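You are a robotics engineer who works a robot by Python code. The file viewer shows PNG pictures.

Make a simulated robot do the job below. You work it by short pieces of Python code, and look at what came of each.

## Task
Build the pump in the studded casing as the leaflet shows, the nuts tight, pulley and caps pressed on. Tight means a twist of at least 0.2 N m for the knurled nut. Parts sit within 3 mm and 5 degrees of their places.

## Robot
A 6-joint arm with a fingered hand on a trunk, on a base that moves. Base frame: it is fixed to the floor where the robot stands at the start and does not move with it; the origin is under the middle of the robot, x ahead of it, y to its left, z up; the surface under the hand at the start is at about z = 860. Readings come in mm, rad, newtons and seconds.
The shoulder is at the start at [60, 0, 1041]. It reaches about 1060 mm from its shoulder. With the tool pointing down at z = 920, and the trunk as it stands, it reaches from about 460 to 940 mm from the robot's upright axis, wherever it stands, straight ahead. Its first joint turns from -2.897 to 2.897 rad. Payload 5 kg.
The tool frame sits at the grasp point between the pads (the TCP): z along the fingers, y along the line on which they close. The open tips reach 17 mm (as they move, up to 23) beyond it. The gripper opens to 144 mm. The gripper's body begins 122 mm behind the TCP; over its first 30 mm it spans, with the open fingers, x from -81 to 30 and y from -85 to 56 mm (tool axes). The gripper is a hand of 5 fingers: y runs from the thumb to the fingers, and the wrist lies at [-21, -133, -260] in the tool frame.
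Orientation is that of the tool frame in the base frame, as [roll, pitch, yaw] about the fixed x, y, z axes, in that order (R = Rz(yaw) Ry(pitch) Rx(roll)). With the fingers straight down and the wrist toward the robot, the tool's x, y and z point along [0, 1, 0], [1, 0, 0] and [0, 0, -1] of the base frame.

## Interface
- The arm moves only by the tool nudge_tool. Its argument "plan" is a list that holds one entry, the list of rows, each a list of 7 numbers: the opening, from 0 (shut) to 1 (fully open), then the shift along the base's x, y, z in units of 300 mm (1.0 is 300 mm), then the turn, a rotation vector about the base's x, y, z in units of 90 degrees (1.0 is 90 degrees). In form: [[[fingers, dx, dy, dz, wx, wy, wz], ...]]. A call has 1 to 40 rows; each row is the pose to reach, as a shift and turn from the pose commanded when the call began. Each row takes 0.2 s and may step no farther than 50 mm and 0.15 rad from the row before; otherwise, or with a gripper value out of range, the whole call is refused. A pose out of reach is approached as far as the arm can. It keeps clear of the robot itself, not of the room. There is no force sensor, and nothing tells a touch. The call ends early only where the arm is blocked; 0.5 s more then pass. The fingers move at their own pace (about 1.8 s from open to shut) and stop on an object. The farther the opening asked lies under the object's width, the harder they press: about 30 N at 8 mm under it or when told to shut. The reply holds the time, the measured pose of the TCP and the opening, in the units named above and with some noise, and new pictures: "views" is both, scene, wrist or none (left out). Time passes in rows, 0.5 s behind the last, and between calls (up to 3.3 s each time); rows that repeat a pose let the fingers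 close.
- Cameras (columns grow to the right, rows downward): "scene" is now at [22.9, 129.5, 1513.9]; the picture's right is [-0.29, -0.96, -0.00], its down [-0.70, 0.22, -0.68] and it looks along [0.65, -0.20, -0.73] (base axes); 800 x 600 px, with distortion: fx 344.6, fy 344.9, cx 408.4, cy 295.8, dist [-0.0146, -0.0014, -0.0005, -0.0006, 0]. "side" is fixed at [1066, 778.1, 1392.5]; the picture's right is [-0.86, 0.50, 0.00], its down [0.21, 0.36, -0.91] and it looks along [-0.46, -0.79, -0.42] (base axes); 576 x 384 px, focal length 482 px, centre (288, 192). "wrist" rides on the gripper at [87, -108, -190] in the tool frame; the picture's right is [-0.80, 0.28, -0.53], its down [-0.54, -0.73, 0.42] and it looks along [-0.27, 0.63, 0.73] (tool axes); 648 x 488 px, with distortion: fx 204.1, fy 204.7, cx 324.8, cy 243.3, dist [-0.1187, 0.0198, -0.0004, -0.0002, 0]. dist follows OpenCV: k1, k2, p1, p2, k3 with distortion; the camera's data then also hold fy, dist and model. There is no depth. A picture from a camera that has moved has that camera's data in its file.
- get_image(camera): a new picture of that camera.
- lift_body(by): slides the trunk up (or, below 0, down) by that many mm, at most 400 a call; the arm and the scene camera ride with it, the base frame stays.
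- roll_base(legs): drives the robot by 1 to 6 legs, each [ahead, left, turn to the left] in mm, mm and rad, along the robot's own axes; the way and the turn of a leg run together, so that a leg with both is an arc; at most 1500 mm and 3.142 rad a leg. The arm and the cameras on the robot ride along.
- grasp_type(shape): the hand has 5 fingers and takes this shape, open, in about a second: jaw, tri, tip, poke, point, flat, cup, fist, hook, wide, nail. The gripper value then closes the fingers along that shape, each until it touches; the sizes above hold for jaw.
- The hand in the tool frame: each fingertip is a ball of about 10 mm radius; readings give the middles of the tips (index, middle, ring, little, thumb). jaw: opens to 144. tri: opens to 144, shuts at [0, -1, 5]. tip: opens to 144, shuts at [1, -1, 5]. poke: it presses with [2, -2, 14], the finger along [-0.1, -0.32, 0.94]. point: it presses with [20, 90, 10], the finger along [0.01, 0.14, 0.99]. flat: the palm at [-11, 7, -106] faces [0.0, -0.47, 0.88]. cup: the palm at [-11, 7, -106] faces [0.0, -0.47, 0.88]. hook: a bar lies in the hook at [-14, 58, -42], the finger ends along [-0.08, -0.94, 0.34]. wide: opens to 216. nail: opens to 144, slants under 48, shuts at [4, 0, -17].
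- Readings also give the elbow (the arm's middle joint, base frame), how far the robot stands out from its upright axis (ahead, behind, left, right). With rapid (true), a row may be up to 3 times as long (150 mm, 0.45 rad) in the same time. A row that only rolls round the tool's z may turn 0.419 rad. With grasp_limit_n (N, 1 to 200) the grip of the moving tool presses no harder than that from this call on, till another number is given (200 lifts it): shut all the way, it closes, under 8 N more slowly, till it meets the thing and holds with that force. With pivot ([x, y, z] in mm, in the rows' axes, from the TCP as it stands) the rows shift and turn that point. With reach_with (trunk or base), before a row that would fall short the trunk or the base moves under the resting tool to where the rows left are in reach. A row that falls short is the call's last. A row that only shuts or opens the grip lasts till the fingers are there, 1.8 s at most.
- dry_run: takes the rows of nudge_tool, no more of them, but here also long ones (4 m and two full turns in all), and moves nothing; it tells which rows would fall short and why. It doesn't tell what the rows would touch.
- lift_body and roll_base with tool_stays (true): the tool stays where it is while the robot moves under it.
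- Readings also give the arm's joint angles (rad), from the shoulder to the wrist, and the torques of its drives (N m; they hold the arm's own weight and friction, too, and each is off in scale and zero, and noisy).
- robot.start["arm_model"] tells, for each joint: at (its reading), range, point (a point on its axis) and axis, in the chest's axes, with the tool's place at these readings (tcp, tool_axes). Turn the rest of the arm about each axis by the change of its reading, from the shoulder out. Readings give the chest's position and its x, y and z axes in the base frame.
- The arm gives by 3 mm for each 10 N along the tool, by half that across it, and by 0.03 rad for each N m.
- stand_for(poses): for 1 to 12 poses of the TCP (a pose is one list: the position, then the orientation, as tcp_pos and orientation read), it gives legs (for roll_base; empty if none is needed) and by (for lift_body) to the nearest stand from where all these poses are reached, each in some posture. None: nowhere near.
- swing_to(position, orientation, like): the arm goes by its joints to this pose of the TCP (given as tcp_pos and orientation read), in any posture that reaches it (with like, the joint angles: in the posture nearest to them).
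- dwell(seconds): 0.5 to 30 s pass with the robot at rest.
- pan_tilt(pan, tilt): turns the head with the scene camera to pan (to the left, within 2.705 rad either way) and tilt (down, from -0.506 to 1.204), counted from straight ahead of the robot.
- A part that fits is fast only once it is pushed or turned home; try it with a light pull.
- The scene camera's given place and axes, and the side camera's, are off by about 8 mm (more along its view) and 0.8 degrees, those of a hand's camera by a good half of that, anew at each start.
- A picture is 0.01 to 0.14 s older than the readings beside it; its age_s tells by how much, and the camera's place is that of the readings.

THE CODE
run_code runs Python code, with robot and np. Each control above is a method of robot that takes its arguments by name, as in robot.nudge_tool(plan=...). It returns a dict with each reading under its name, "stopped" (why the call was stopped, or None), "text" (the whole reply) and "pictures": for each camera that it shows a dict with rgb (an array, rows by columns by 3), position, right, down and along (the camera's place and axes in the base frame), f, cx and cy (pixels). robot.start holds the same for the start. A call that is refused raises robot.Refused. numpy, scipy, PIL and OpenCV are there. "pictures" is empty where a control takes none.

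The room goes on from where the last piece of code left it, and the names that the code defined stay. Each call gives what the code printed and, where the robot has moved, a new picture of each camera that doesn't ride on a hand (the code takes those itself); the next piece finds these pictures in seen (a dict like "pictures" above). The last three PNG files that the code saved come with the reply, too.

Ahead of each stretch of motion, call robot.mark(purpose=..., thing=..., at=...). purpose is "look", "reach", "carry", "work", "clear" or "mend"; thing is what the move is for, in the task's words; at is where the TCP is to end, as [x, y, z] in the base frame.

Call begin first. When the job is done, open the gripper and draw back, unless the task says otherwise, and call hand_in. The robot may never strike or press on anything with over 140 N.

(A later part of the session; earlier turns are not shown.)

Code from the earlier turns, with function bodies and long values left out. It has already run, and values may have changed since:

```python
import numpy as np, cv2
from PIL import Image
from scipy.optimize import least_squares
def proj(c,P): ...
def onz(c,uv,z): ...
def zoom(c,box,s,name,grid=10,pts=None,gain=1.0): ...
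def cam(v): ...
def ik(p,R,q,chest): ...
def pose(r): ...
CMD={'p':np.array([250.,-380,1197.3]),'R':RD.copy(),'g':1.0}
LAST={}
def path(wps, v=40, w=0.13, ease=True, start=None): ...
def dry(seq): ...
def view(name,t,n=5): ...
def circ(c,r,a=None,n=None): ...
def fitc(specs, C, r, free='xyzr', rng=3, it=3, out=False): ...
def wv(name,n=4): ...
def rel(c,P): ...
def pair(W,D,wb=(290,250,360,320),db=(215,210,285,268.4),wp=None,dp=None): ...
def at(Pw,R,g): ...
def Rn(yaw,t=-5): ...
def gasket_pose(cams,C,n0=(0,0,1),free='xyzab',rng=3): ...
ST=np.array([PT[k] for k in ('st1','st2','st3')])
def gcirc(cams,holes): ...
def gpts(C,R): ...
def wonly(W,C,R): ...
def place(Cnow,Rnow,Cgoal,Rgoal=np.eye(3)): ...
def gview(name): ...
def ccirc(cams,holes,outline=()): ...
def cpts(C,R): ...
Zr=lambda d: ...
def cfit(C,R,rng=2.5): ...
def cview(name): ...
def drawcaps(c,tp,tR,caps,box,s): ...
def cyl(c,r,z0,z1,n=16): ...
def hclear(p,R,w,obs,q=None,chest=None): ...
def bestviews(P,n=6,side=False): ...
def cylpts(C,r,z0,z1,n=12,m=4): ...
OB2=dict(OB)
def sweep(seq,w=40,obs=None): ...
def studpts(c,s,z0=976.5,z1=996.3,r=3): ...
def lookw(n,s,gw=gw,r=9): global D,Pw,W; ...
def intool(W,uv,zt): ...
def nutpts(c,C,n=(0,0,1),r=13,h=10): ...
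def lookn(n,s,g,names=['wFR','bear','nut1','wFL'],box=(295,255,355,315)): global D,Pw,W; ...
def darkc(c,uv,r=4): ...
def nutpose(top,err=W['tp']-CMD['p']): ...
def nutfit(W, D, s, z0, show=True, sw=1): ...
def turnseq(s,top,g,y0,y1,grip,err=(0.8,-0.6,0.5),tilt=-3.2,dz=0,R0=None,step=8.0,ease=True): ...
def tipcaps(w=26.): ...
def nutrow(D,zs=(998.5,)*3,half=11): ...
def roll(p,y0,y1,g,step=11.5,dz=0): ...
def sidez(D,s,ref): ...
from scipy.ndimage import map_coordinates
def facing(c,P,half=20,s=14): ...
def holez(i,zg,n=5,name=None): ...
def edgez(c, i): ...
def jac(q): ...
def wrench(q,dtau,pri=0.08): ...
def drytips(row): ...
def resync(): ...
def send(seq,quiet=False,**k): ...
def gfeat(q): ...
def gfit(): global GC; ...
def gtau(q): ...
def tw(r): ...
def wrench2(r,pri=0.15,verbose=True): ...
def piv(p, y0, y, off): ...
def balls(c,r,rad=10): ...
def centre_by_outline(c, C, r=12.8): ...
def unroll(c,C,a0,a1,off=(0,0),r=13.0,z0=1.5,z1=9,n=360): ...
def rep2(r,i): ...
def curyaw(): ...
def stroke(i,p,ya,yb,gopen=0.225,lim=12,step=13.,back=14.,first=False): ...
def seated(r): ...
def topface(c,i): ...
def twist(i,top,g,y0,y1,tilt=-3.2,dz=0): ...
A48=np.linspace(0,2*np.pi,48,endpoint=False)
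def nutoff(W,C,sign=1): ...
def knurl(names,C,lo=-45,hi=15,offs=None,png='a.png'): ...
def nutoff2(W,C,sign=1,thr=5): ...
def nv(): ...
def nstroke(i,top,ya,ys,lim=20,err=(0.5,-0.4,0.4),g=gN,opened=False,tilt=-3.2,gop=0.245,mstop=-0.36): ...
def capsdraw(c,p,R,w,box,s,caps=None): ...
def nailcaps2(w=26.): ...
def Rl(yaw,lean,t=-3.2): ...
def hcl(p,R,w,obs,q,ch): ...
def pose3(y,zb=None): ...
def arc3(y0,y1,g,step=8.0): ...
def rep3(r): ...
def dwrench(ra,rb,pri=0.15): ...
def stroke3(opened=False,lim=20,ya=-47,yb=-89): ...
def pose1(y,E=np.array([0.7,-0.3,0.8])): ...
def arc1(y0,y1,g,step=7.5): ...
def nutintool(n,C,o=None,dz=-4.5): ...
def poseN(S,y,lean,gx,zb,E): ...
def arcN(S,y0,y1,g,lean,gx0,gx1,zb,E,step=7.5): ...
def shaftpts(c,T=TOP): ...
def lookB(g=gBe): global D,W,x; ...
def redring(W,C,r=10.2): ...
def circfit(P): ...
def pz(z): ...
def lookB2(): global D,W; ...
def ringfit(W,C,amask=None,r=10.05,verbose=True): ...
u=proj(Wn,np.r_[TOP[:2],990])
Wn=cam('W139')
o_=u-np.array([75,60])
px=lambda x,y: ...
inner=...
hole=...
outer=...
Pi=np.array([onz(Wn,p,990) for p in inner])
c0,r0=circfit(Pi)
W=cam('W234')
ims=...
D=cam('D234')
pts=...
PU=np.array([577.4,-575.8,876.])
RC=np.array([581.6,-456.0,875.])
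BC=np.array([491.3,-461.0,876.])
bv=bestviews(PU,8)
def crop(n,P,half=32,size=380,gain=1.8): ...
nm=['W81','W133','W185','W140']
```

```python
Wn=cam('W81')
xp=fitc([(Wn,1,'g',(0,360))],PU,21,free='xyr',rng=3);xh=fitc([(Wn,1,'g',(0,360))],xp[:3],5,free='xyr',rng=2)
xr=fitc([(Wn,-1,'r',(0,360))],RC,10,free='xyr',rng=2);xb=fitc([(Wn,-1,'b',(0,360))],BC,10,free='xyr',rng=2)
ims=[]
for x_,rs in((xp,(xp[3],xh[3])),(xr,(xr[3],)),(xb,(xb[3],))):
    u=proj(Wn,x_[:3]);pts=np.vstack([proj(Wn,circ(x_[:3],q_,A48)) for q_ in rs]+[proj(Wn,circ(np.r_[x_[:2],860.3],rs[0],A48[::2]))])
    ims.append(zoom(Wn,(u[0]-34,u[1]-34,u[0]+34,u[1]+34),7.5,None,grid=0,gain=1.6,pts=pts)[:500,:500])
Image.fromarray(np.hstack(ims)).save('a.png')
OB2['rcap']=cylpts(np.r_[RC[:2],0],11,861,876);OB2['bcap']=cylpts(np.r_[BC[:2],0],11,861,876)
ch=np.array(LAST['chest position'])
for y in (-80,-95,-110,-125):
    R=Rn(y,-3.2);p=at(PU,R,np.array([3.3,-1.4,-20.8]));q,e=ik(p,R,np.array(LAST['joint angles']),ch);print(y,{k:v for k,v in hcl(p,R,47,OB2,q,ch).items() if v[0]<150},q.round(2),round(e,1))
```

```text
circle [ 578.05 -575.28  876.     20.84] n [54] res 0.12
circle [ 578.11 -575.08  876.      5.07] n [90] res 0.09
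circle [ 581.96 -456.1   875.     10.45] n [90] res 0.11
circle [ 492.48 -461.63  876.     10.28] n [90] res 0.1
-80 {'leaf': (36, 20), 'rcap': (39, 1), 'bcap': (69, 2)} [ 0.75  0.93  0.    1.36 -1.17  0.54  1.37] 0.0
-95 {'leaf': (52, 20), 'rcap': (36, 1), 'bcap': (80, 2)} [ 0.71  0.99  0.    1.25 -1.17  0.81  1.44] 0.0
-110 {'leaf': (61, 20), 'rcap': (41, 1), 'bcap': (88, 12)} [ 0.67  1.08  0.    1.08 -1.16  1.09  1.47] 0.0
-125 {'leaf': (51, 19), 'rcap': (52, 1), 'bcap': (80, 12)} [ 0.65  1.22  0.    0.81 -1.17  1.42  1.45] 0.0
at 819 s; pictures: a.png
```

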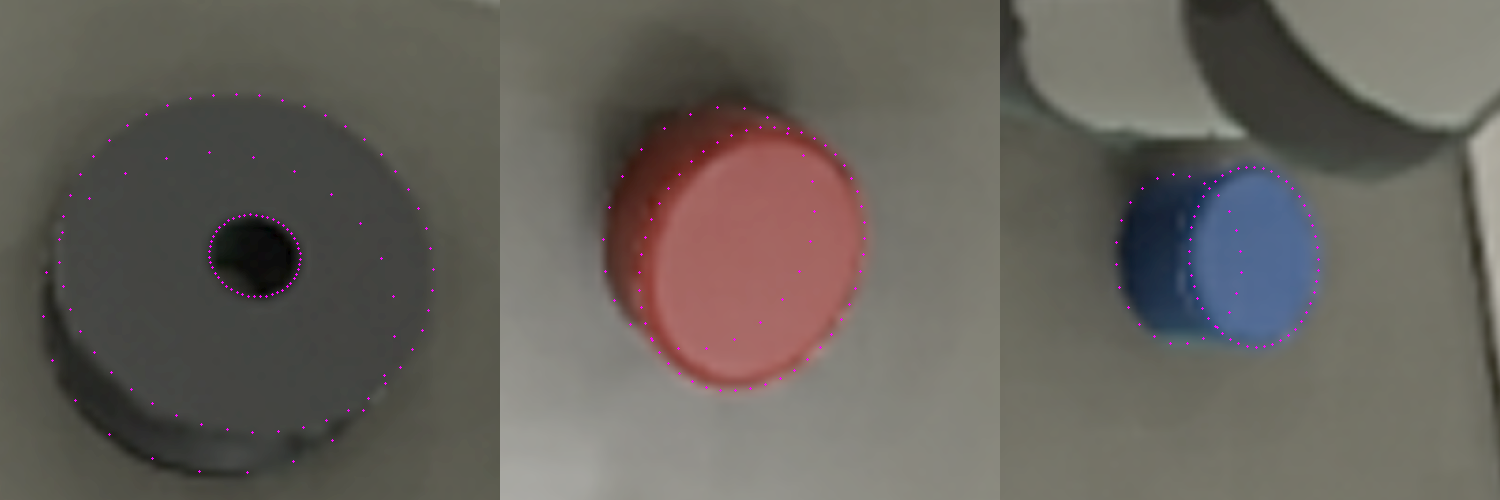

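```python
PU=np.array([577.8,-575.5,876.]);gU=np.array([3.3,-1.4,-20.8]);RU=Rn(-105,-3.2);PU0=at(PU,RU,gU)-np.array([0.3,0,0.3]);print(PU0)
OB2['pul']=cylpts(np.r_[PU[:2],0],21,861,876)
s1=path([((590,-15,1046),Rn(-74,-3.2),0.3),((660,-135,1048),Rn(-92,-3.2),0.31),((622,-370,995),Rn(-112,-3.2),0.32),((584,-540,925),Rn(-107,-3.2),0.33),(PU0+[0,3,42],RU,0.33),(PU0+[0,0,26],RU,0.33)],v=44)
sweep(s1,47,OB2);dry(s1)
```

```text
[ 573.65 -577.12  855.01]
18 rows {'leaf': (38, 0), 'shaft': (24, 0), 'boss': (46, 0), 'ports': (54, 0), 'cover': (59, 0), 'st1': (42, 0), 'st2': (44, 0), 'st3': (72, 0), 'tray': (177, 5), 'plate': (163, 0), 'casing': (60, 0), 'post': (108, 2), 'peg': (198, 0), 'rcap': (44, 17), 'bcap': (95, 17), 'pul': (13, 17)} q [ 0.68  1.01  0.    1.15 -1.15  1.02  1.43] step 0.14
every row is in reach
fingertips at the last pose, as now bent (base frame): [[568.0, -607.0, 899.0], [565.0, -565.0, 948.0], [544.0, -555.0, 960.0], [529.0, -548.0, 969.0], [585.0, -545.0, 898.0]]
at 819 s; pictures: scene, side
```

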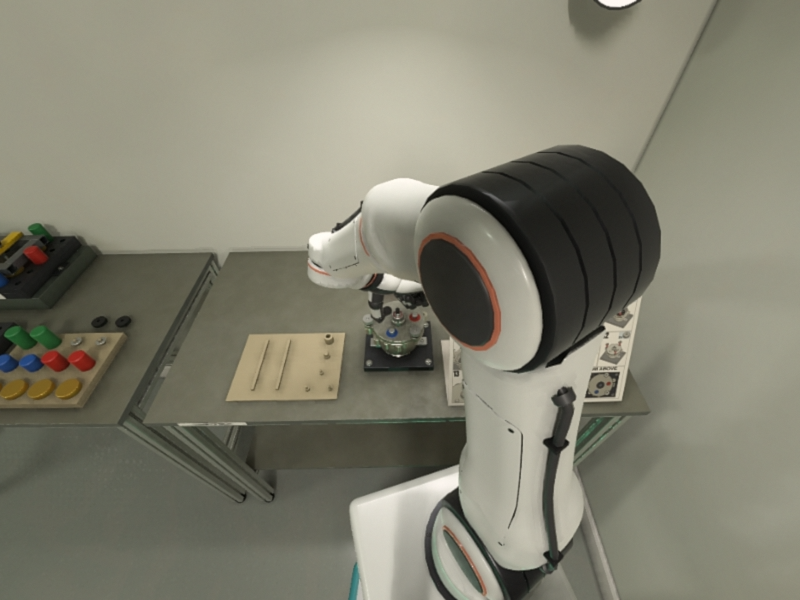

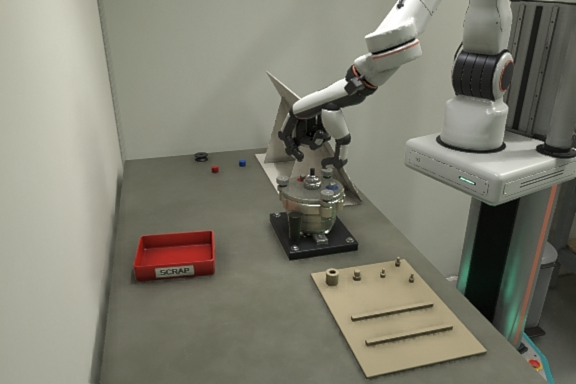

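```python
robot.mark(purpose='reach',thing='pulley',at=[float(x) for x in PU0])
r=send(s1,True);print(pose(r)[0]-CMD['p'],r['finger_gap'],r['fingertips'][0],r['fingertips'][4]);wrench2(r)
n=nv();W=wv(n,6);D=view('D'+n[1:],'side',5)
x=fitc([(W,1,'g',(0,360))],PU,5.05,free='xy',rng=2.5);xo=fitc([(W,1,'g',(130,380))],x[:3],20.85,free='xy',rng=1.5)
Pm=W['tp']+W['tR']@gU;print('pinch',Pm,'shift',x[:2]-Pm[:2])
u=proj(W,PU);zoom(W,(u[0]-40,u[1]-40,u[0]+40,u[1]+40),10,'a.png',gain=1.5,pts=np.vstack([proj(W,circ(x[:3],20.85,A48)),proj(W,circ(x[:3],5.05,A48[::2]))]));Image.fromarray(W['rgb']).resize((1296,976)).save('b.png')
```

```text
[ 1.75 -2.68  2.69] 45.0 [2.6, 32.5, -16.2] [2.1, -34.5, -18.5]
   F [ 0.   0.5 -0.7] M [-0.02  0.01  0.02] Mz 0.02 +- 0.06 chi 1.6
W235 tool [ 576.48 -580.13  883.37] err [ 2.83 -3.01  2.36] rot [ 0.26 -0.36  0.14] cam-reading [ 2.15 -0.66 -0.65]
circle [ 578.12 -576.65  876.      5.05] n [90] res 0.09
circle [ 578.05 -576.75  876.     20.85] n [50] res 0.1
pinch [ 580.19 -578.59  904.09] shift [-2.07  1.95]
at 824 s; pictures: scene, side, a.png, b.png
```

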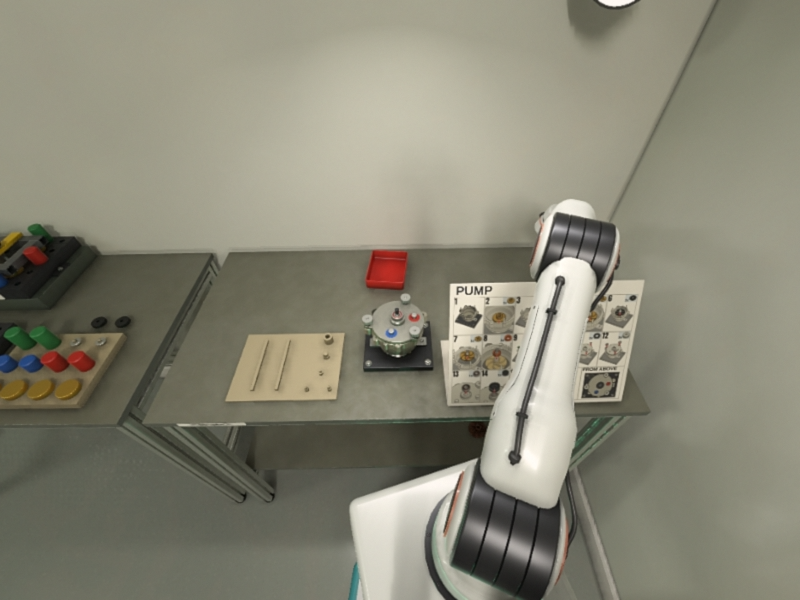

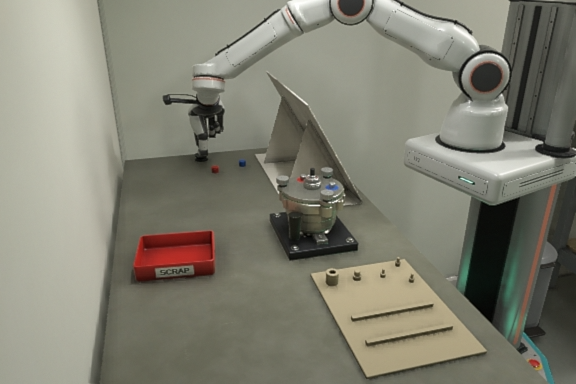

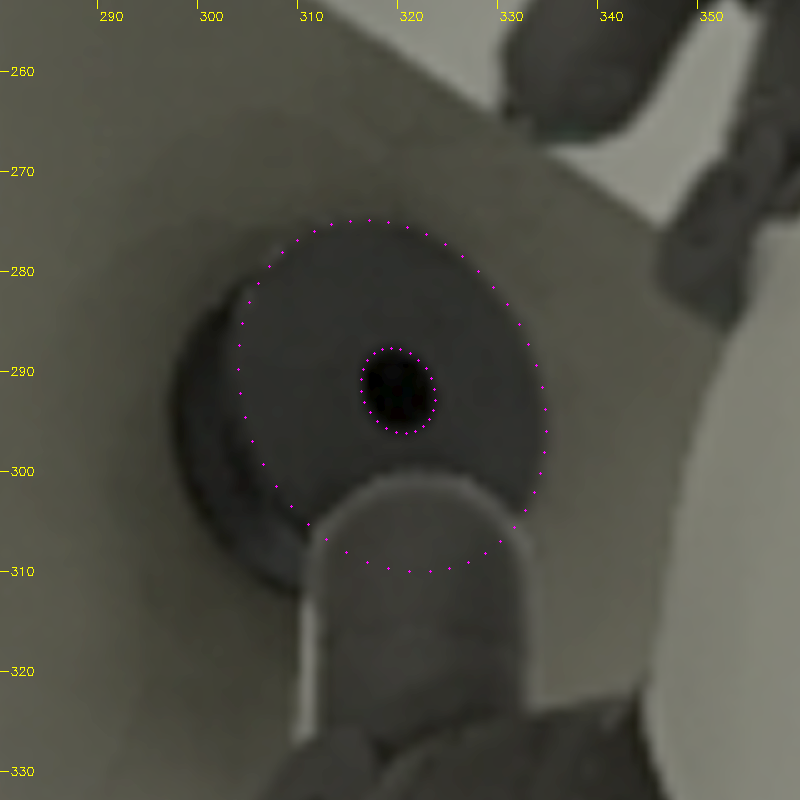

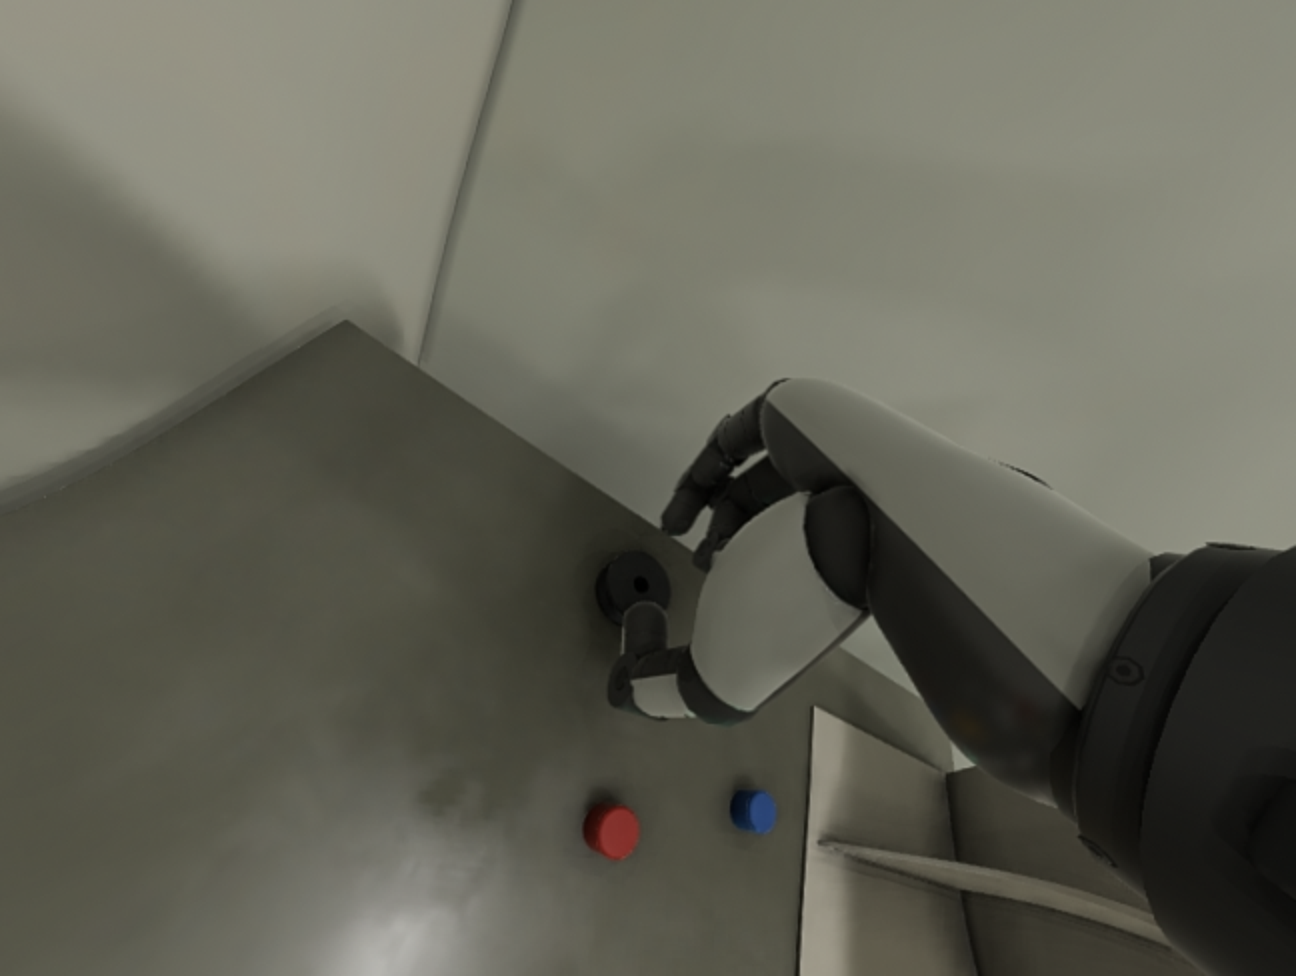

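```python
n=nv();W=wv(n,6)
x=fitc([(W,1,'g',(0,360))],PU,5.05,free='xy',rng=2.5)
Pm=W['tp']+W['tR']@gU;print('pinch',Pm,'shift',x[:2]-Pm[:2])
xr=fitc([(W,-1,'r',(0,360))],RC,10.3,free='xyr',rng=2);xb=fitc([(W,-1,'b',(0,360))],BC,10.3,free='xyr',rng=2)
print(LAST['chest axes'],LAST['chest position'])
zoom(W,(290,250,360,320),10,'a.png',gain=1.5)
```

```text
W236 tool [ 576.48 -580.13  883.37] err [ 2.83 -3.01  2.36] rot [ 0.26 -0.36  0.14] cam-reading [ 2.15 -0.66 -0.65]
circle [ 578.15 -576.61  876.      5.05] n [90] res 0.09
pinch [ 580.19 -578.59  904.09] shift [-2.05  1.98]
circle [ 581.87 -457.48  875.     10.4 ] n [90] res 0.09
circle [ 492.52 -462.88  876.     10.34] n [89] res 0.11
[[1.0, 0.0, -0.0012], [0.0, 1.0, 0.0011], [0.0012, -0.0011, 1.0]] [1.7, -1.9, 1171.7]
at 824 s; pictures: a.png
```

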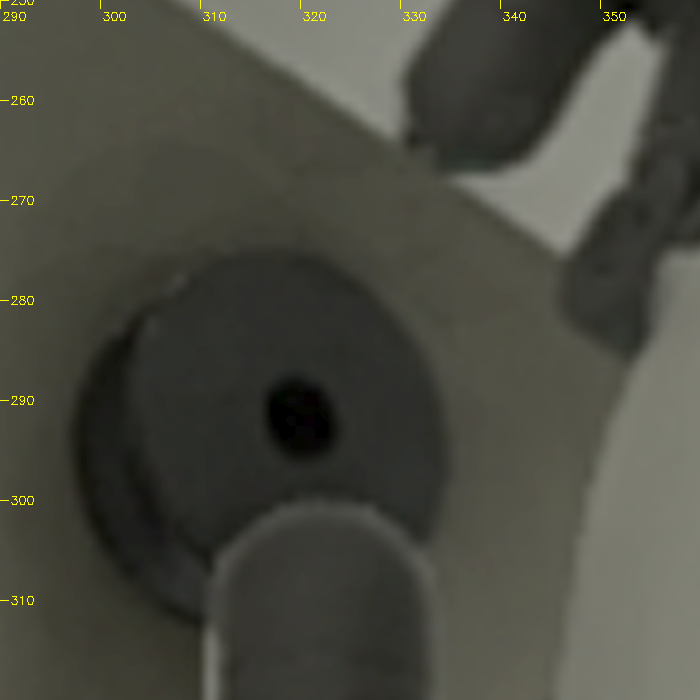

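```python
d=np.r_[x[:2]-(W['tp']+W['tR']@np.array([3.2,-1.1,-20.8]))[:2],0];Pg=CMD['p']+d;Pg[2]=853.3
r=send([(Pg+[0,0,24],RU,0.345),(Pg+[0,0,19],RU,0.345),(Pg+[0,0,13],RU,0.345),(Pg+[0,0,7],RU,0.345),(Pg+[0,0,2.5],RU,0.345),(Pg+[0,0,0.5],RU,0.345)],True);print(pose(r)[0],r['finger_gap'],r['fingertips'][0],r['fingertips'][4]);wrench2(r)
n=nv();W=wv(n,5);x=fitc([(W,1,'g',(0,360))],PU,5.05,free='xy',rng=2.5);print('in tool',rel(W,x[:3]))
zoom(W,(295,250,365,320),10,'a.png',gain=1.7,pts=proj(W,circ(x[:3],20.85,A48)))
```

```text
[ 572.8 -575.7  855.9] 49.7 [1.7, 35.8, -15.1] [0.6, -36.4, -17.0]
   F [-0.1 -0.4 -3.6] M [ 0.05 -0.    0.04] Mz 0.04 +- 0.06 chi 1.7
W237 tool [ 574.39 -575.54  855.88] err [ 2.61 -0.66  2.08] rot [ 0.35 -0.38  0.14] cam-reading [ 3.17  0.33 -0.03]
circle [ 578.91 -576.03  876.      5.05] n [90] res 0.1
in tool [  4.59   0.29 -20.1 ]
at 825 s; pictures: scene, side, a.png
```

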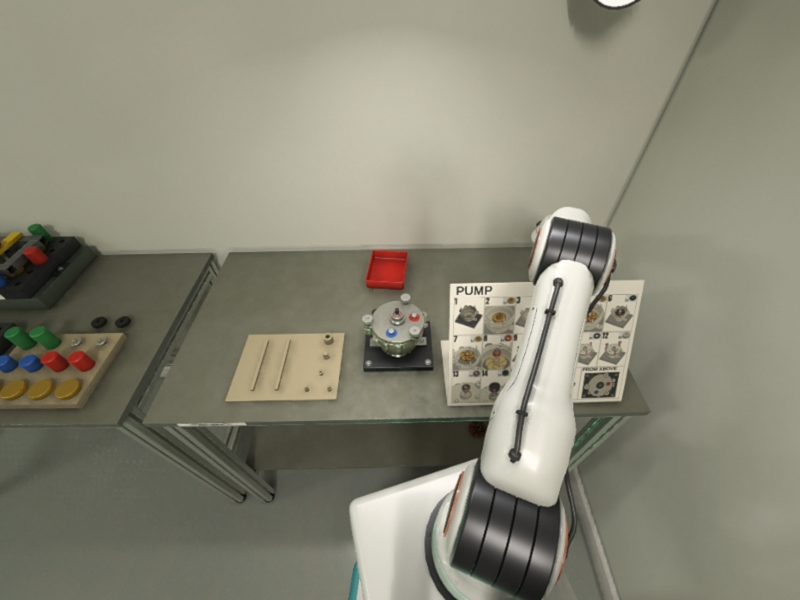

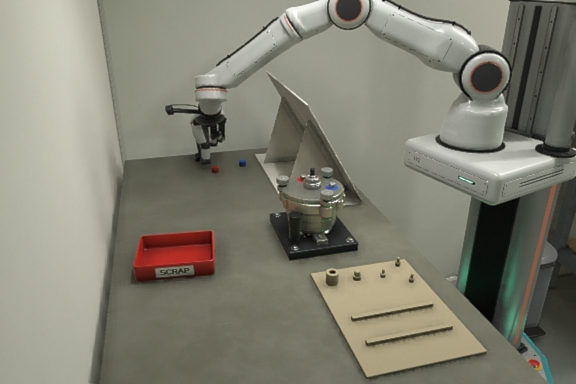

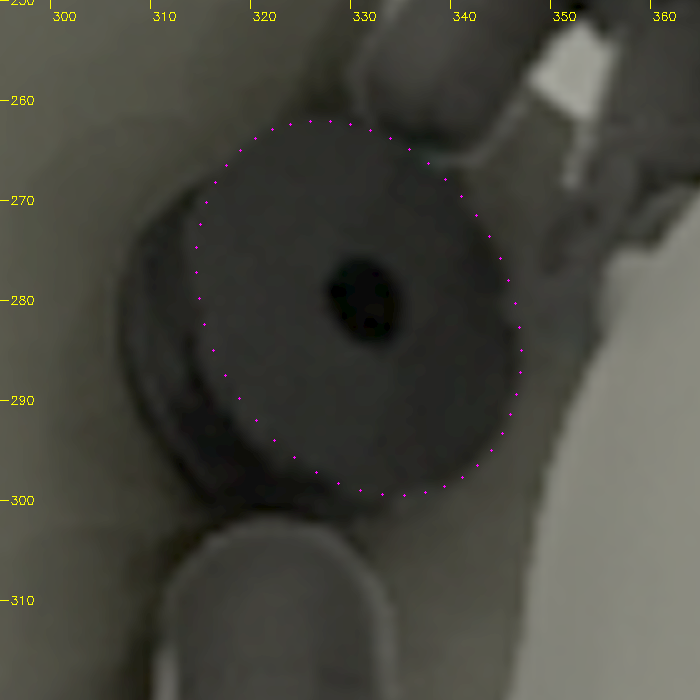

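```python
p0=CMD['p']+RU@np.array([1.8,0.8,0])+[0,0,0.5]
robot.mark(purpose='carry',thing='pulley',at=[540.0,-4.0,1008.0])
r=send([(p0,RU,0.345)]+[(p0,RU,0.0)]*3+[(p0+[0,0,z],RU,0.0) for z in (3,8,16,25)],True,grasp_limit_n=12);print(pose(r)[0],r['finger_gap'],r['fingertips'][0],r['fingertips'][4]);wrench2(r)
def pulfit(W,g,verbose=True,am=None):
    # centre of the top face (at the tool height g[2]) and its tilt, from the rim and the bore
    C=W['tp']+W['tR']@g;x=np.r_[C[:2],0,0]
    xh=fitc([(W,1,'g',(0,360))],C,5.05,free='xy',rng=2.5);x[:2]=xh[:2]
    print('bore in tool',rel(W,xh[:3]));return xh[:3]
n=nv();W=wv(n,6);D=view('D'+n[1:],'side',5);Pp=pulfit(W,np.array([3,-1,-20.5]));u=proj(D,Pp)
Image.fromarray(pair(W,D,(300,250,365,315),(u[0]-16,u[1]-13,u[0]+16,u[1]+15),wp=np.vstack([proj(W,circ(Pp,20.85,A48)),proj(W,circ(Pp-[0,0,15.7],20.85,A48[::2]))]),dp=proj(D,circ(Pp,20.85,A48[::2])))).save('a.png')
```

```text
[ 574.  -577.2  880.6] 34.8 [2.3, 28.2, -15.7] [3.4, -28.9, -18.6]
   F [-0.3 -0.4 -0.6] M [ 0.08 -0.02 -0.04] Mz -0.04 +- 0.06 chi 1.9
W238 tool [ 574.14 -576.31  880.04] err [ 0.83 -0.2   0.69] rot [ 0.31 -0.41  0.2 ] cam-reading [ 0.28  1.78 -1.13]
circle [ 577.32 -576.16  900.48    5.05] n [90] res 0.11
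bore in tool [  3.15   0.04 -20.45]
at 828 s; pictures: scene, side, a.png
```

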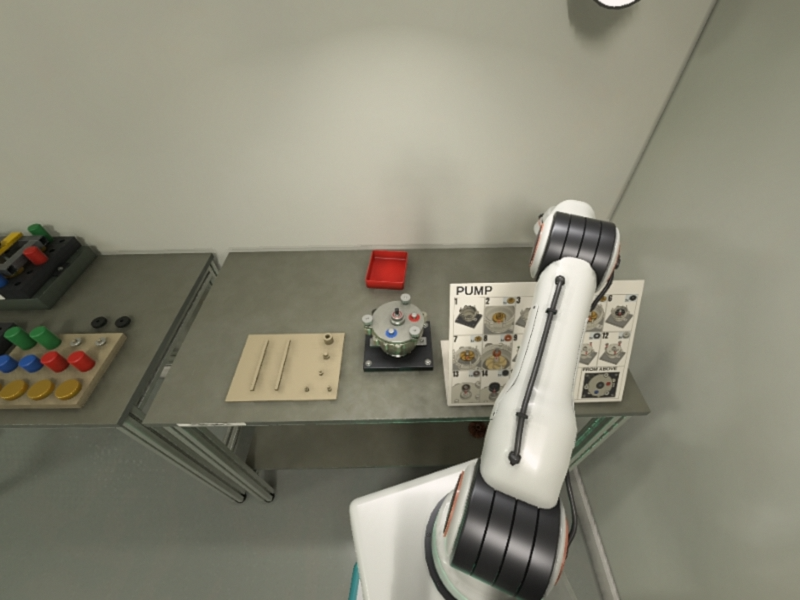

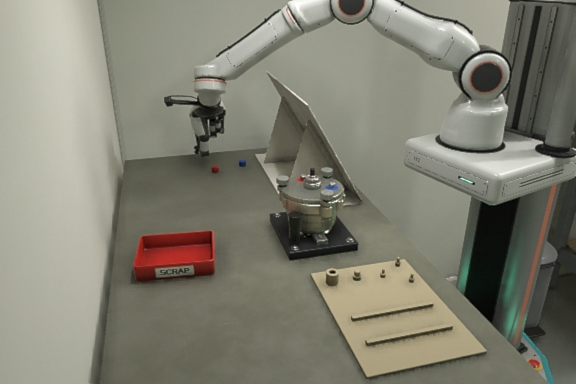

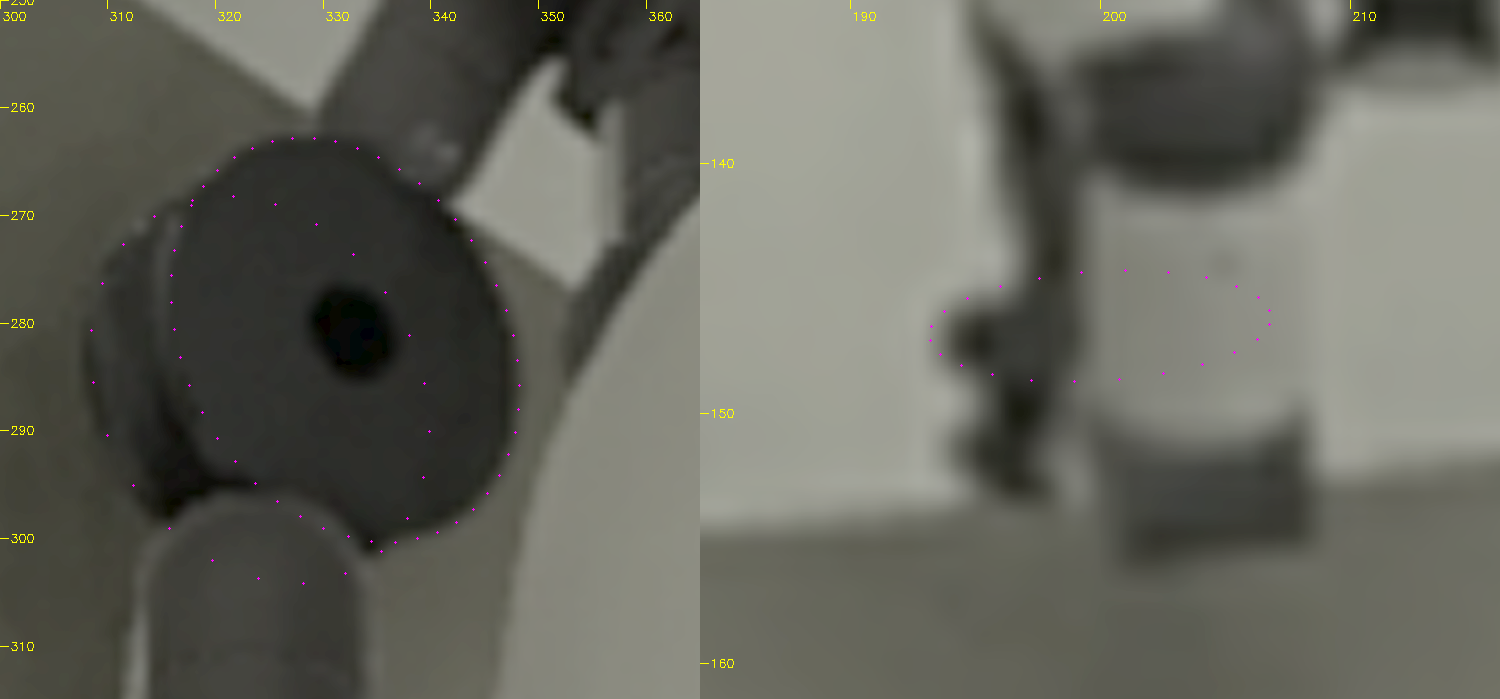

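```python
gU=np.array([3.1,-0.1,-20.4]);p0=CMD['p'].copy();RV=Rn(-72,-3.2);TOP=np.array([542.9,-1.9,1018.])
PH=at(np.r_[TOP[:2],1018+15.7+5],RV,gU)-np.array([0.3,0.2,0.5]);print(PH)
s1=path([(p0+[5,14,40],None,None),((622,-370,1000),Rn(-110,-3.2),None),((660,-135,1048),Rn(-92,-3.2),None),((592,-16,1046),Rn(-77,-3.2),None),(PH+[6,0,12],RV,None),(PH+[0,0,3],RV,None),(PH,RV,None)],v=42)
s1=s1+[s1[-1]]
sweep(s1,36,OB2)
r=send(s1,True,grasp_limit_n=10);print(pose(r)[0]-CMD['p'],r['finger_gap'],r['fingertips'][0],r['fingertips'][4]);wrench2(r);FP=r
def lookU(g):
    global W,D,Pp
    n=nv();W=wv(n,8);D=view('D'+n[1:],'side',8);Pp=pulfit(W,g);u=proj(D,TOP)
    wp=np.vstack([proj(W,circ(Pp,20.85,A48)),proj(W,circ(Pp-[0,0,15.7],20.85,A48[::2])),proj(W,circ(np.r_[TOP[:2],998.5],10.05,A48)),proj(W,circ(np.r_[TOP[:2],990],18.1,A48))])
    dp=np.vstack([proj(D,circ(Pp,20.85,A48[::2])),proj(D,circ(Pp-[0,0,15.7],20.85,A48[::2])),proj(D,circ(TOP,4.7,A48[::4]))])
    Image.fromarray(pair(W,D,(285,255,355,325),(u[0]-20,u[1]-20,u[0]+20,u[1]+20),wp=wp,dp=dp)).save('a.png')
    Image.fromarray(pair(W,D,(285,255,355,325),(u[0]-20,u[1]-20,u[0]+20,u[1]+20))).save('b.png')
lookU(gU)
```

```text
[ 540.03   -4.24 1017.84]
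20 rows {'leaf': (39, 18), 'shaft': (14, 18), 'boss': (33, 18), 'ports': (39, 18), 'cover': (46, 18), 'st1': (34, 18), 'st2': (40, 18), 'st3': (54, 18), 'tray': (177, 12), 'plate': (152, 18), 'casing': (48, 18), 'post': (105, 18), 'peg': (192, 18), 'rcap': (51, 0), 'bcap': (99, 0), 'pul': (25, 0)} q [-0.31  0.17  0.    2.12 -1.18  1.22  1.75] step 0.13
[ 0.17  0.14 -0.44] 35.5 [3.0, 26.5, -16.2] [2.4, -30.2, -17.6]
   F [-0.4  0.6  0.3] M [-0.09 -0.05 -0.08] Mz -0.08 +- 0.06 chi 1.9
W239 tool [ 540.18   -4.29 1017.28] err [ 0.14 -0.05 -0.56] rot [ 0.3   0.06 -0.06] cam-reading [-0.04 -0.38 -0.25]
circle [ 542.38   -2.83 1037.65    5.05] n [90] res 0.1
bore in tool [  2.56   0.32 -20.38]
at 833 s; pictures: scene, side, a.png, b.png
```

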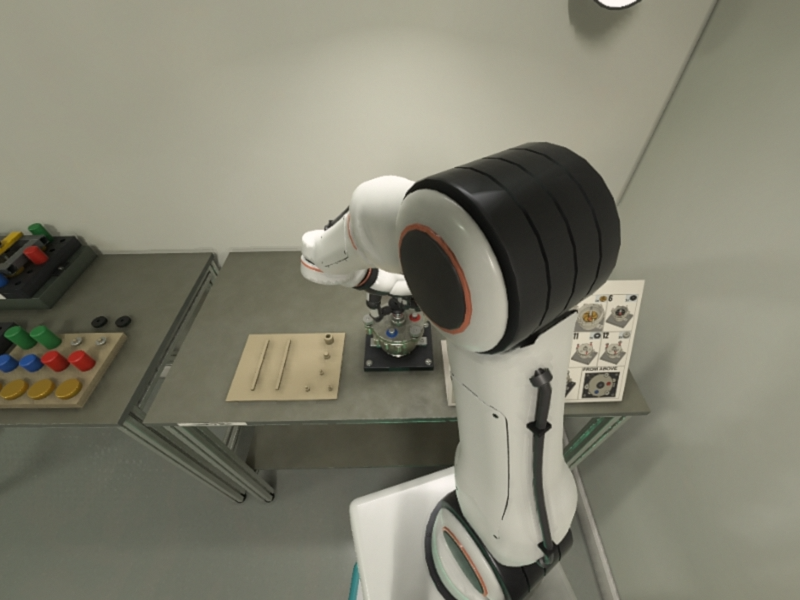

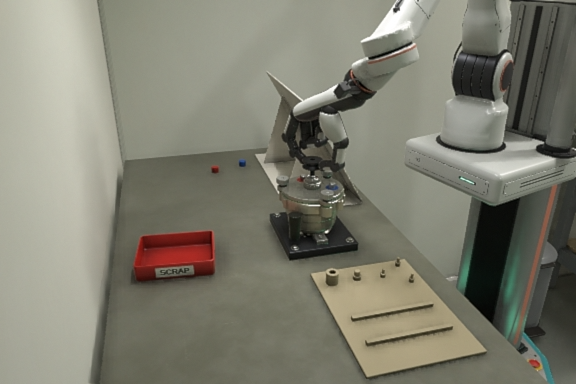

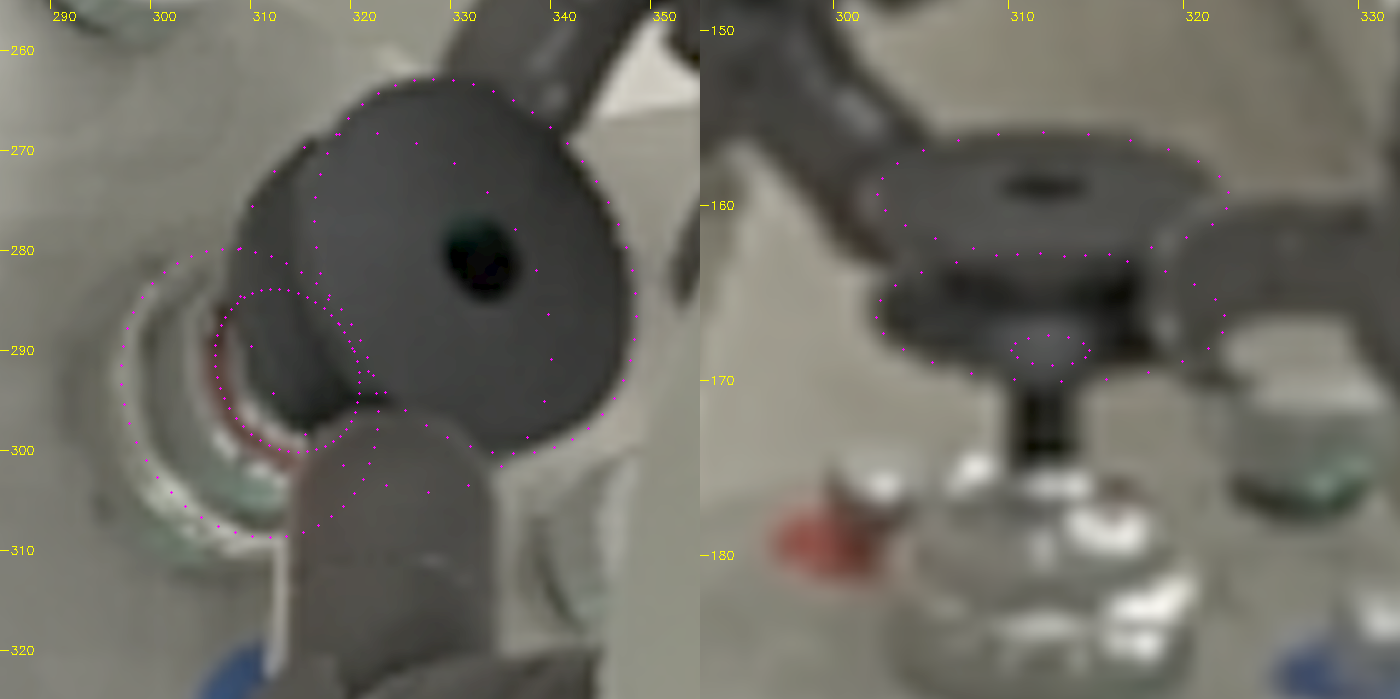

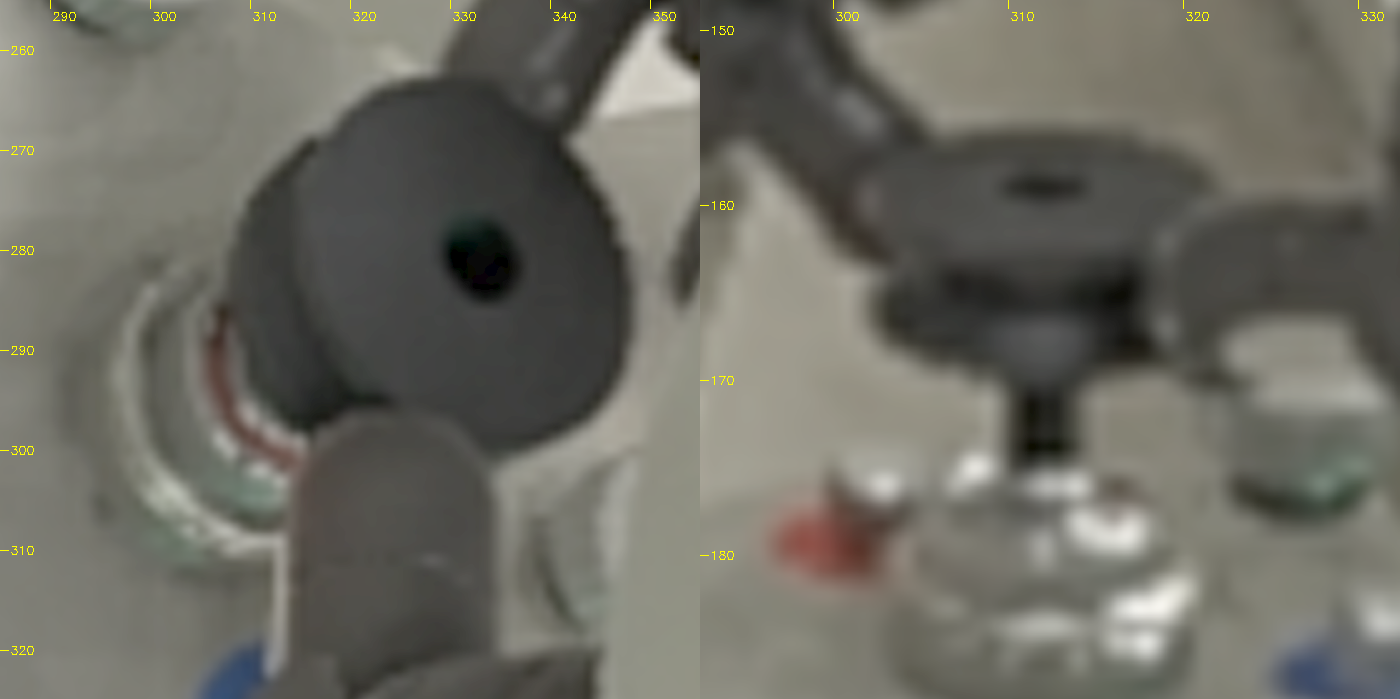

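```python
def ringxy(W,C,amask,r=10.03):
    im=W['rgb'].astype(float);G=im[...,1];red=im[...,0]-0.5*(im[...,1]+im[...,2])
    a=np.radians(np.arange(0,360,5.));x=np.array(C[:2],float)
    pts=lambda x,rr=r:np.r_[x,C[2]]+np.c_[rr*np.cos(a),rr*np.sin(a),0*a]
    for it in range(3):
        rs=np.arange(-2.2,2.21,0.1);U=np.array([proj(W,pts(x,r+d)) for d in rs]);Vr=map_coordinates(red,[U[...,1],U[...,0]],order=3)
        V=Vr-0.35*map_coordinates(G,[U[...,1],U[...,0]],order=3);k=V.argmax(0);ok=(k>2)&(k<len(rs)-3)&(Vr[k,np.arange(len(a))]>16)&amask(np.degrees(a))
        P=U[k,np.arange(len(a))];t=np.roll(U[22],-1,0)-np.roll(U[22],1,0);N=np.c_[t[:,1],-t[:,0]];N/=np.linalg.norm(N,axis=1)[:,None]
        x=least_squares(lambda x:((proj(W,pts(x))-P)*N).sum(1)[ok],x,loss='cauchy',f_scale=.2).x
    return x,ok.sum()
am=lambda a:(a>25)&(a<135)
print('ring now',ringxy(W,np.r_[TOP[:2],998.5],am),'same arc in W234',ringxy(cam('W234'),np.r_[TOP[:2],998.5],am))
W4=cam('W234');print('shaft top in W234',fitc([(W4,1,'g',(150,390))],TOP,4.6,free='xy',rng=1.5))
print('boss now / W234');fitc([(W,-1,'g',(10,150))],np.r_[542.8,-1.7,990],19.0,free='xy',rng=1.2);fitc([(W4,-1,'g',(10,150))],np.r_[542.8,-1.7,990],19.0,free='xy',rng=1.2)
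for n,C_ in (('W237',np.array([578.9,-576,876.])),('W239',Pp)):
    Wn=cam(n);v=Wn['position']-C_;az=np.degrees(np.arctan2(v[1],v[0]));print(n,az.round())
    fitc([(Wn,1,'g',(0,360))],C_,5.05,free='xy');fitc([(Wn,1,'g',(az+100,az+160)),(Wn,1,'g',(az+200,az+280))],C_,20.85,free='xy',rng=1.5);fitc([(Wn,1,'g',(az-70,az+10))],C_-[0,0,14.7],21.2,free='xy',rng=1.5)
for n_,i_ in (('st1',0),('st2',1)):
    for Wn in (W,W4): fitc([(Wn,0,'g',(0,360))],np.r_[ST[i_][:2],994.3],12.8,free='xy',rng=1.5)
```

```text
ring now (array([542.3 ,  -1.45]), np.int64(20)) same arc in W234 (array([542.43,  -1.91]), np.int64(21))
circle [ 542.8   -2.1 1018.     4.6] n [58] res 0.19
shaft top in W234 [ 542.8   -2.1 1018.     4.6]
boss now / W234
circle [542.34  -1.82 990.    19.  ] n [27] res 0.12
circle [542.5  -2.  990.   19. ] n [29] res 0.19
W237 40.0
circle [ 578.91 -576.03  876.      5.05] n [90] res 0.1
circle [ 579.02 -576.24  876.     20.85] n [15, 8] res 0.14
circle [ 579.84 -574.91  861.3    21.2 ] n [20] res 0.1
W239 72.0
circle [ 542.4    -2.83 1037.65    5.05] n [90] res 0.1
circle [ 542.74   -3.17 1037.65   20.85] n [15, 20] res 0.11
circle [ 542.48   -0.2  1022.95   21.2 ] n [18] res 0.2
circle [553.9   69.35 994.3   12.8 ] n [88] res 0.11
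circle [554.12  68.99 994.3   12.8 ] n [89] res 0.2
circle [594.14 -38.95 994.3   12.8 ] n [90] res 0.1
circle [594.33 -39.27 994.3   12.8 ] n [90] res 0.1
at 833 s; pictures: none, as the robot has not moved
```

```python
Pg=CMD['p']+[-0.3,0.5,-3.5]
r=send([(CMD['p']+[-0.15,0.25,-1.7],RV,0.0),(Pg,RV,0.0)],True);print(pose(r)[0]-CMD['p'],r['finger_gap']);wrench2(r)
def cmpU(g):
    lookU(g)
    o=[fitc([(W,0,'g',(0,360))],np.r_[ST[i_][:2],994.3],12.8,free='xy',rng=1.5)[:2]-b for i_,b in ((0,np.array([554.12,68.99])),(1,np.array([594.33,-39.27])))]
    sh=np.array([542.8,-2.1])+np.mean(o,0);print('shaft here',sh,'bore - shaft',Pp[:2]-sh)
    g_=D['rgb'].astype(float).mean(2);u=proj(D,Pp)
    uu,vv=np.meshgrid(np.arange(u[0]-4,u[0]+4,.1),np.arange(u[1]-1.8,u[1]+1.8,.1));I=map_coordinates(g_,[vv,uu],order=3);w_=np.clip(np.median(I)-I-6,0,None)
    print('side: bore seen',np.round([(w_*uu).sum()/w_.sum(),(w_*vv).sum()/w_.sum()],2),'predicted',u.round(2),'shaft predicted at that height',proj(D,np.r_[542.8,-2.1,Pp[2]]).round(2))
    return sh
sh=cmpU(np.array([3,-0.5,-21.4]))
D4=cam('D234');g_=D4['rgb'].astype(float).mean(2);uu=np.arange(307,317,.05);pr=np.mean([map_coordinates(g_,[0*uu+v,uu],order=3) for v in (169,170,171)],0);m=pr<(pr[:20].mean()+pr.min())/2;print('shaft u',uu[m].mean(),proj(D4,np.r_[542.8,-2.1,1014]))
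```

```text
[ 1.27 -1.46  0.66] 35.5
   F [ 0.2 -0.3  0.2] M [ 0.   -0.01 -0.01] Mz -0.01 +- 0.06 chi 1.4
W240 tool [ 541.08   -5.34 1014.7 ] err [ 1.35 -1.61  0.37] rot [ 0.29  0.07 -0.09] cam-reading [ 0.16 -0.29 -0.59]
circle [ 543.78   -3.1  1036.05    5.05] n [86] res 0.1
bore in tool [  3.27  -0.22 -21.39]
circle [554.29  67.96 994.3   12.8 ] n [88] res 0.19
circle [594.49 -41.03 994.3   12.8 ] n [90] res 0.09
shaft here [542.96  -3.49] bore - shaft [0.82 0.39]
side: bore seen [311.96 160.45] predicted [311.9  160.07] shaft predicted at that height [312.56 160.13]
shaft u 311.9750000000011 [312.33 169.99]
at 834 s; pictures: scene, side, a.png, b.png
```

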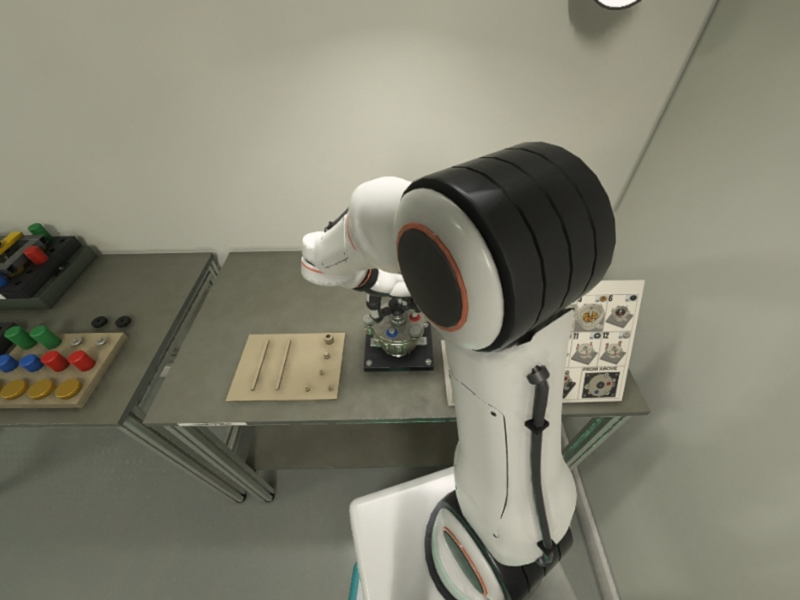

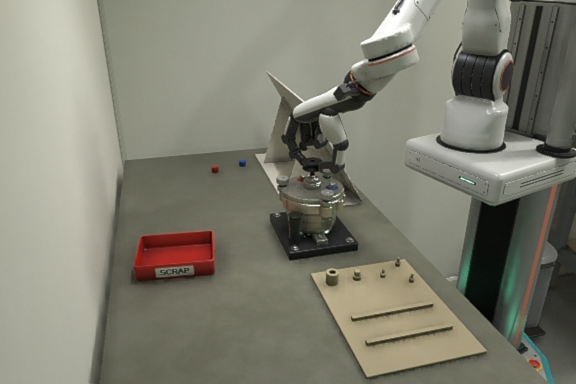

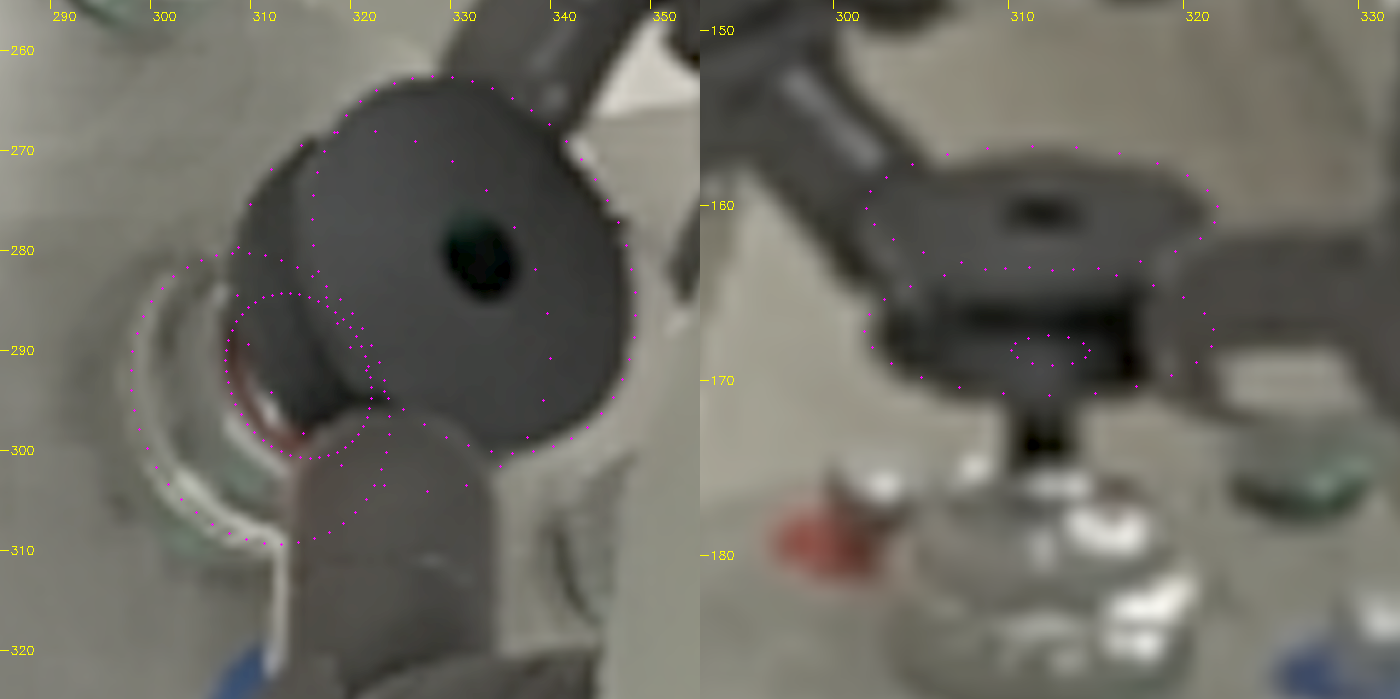

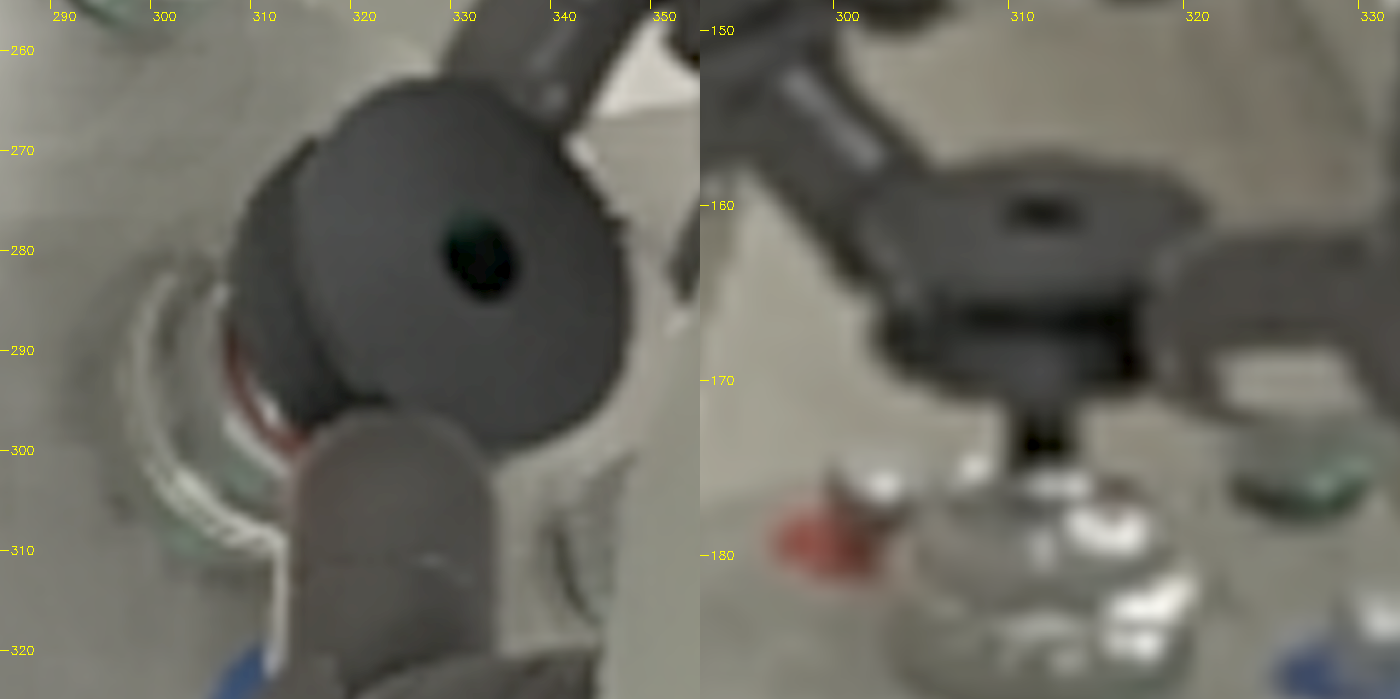

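```python
p1=CMD['p']+[-0.6,-0.1,0]
r=send([(p1+[0,0,-z],RV,0.0) for z in (0.5,2,4,6,8)],True);print(pose(r)[0],pose(r)[0]-CMD['p'],r['finger_gap'],r['fingertips'][0],r['fingertips'][4]);wrench2(r)
sh=cmpU(np.array([3,-0.5,-21.4]))
```

```text
[ 539.9   -3.9 1005.6] [ 0.77 -0.06 -0.74] 34.8 [2.3, 26.2, -17.0] [3.0, -29.2, -18.2]
   F [-0.6  0.3  0.3] M [-0.07 -0.04  0.01] Mz 0.01 +- 0.06 chi 2.0
W241 tool [ 539.94   -3.9  1005.35] err [ 0.8  -0.07 -0.99] rot [0.31 0.06 0.  ] cam-reading [ 0.07 -0.   -0.51]
circle [ 543.09   -0.84 1026.7     5.05] n [90] res 0.1
bore in tool [  3.96  -0.86 -21.42]
circle [554.64  69.61 994.3   12.8 ] n [89] res 0.2
circle [594.58 -38.17 994.3   12.8 ] n [90] res 0.1
shaft here [543.19  -1.24] bore - shaft [-0.1  0.4]
side: bore seen [312.67 164.11] predicted [312.67 164.55] shaft predicted at that height [312.46 164.33]
at 835 s; pictures: scene, side, a.png, b.png
```

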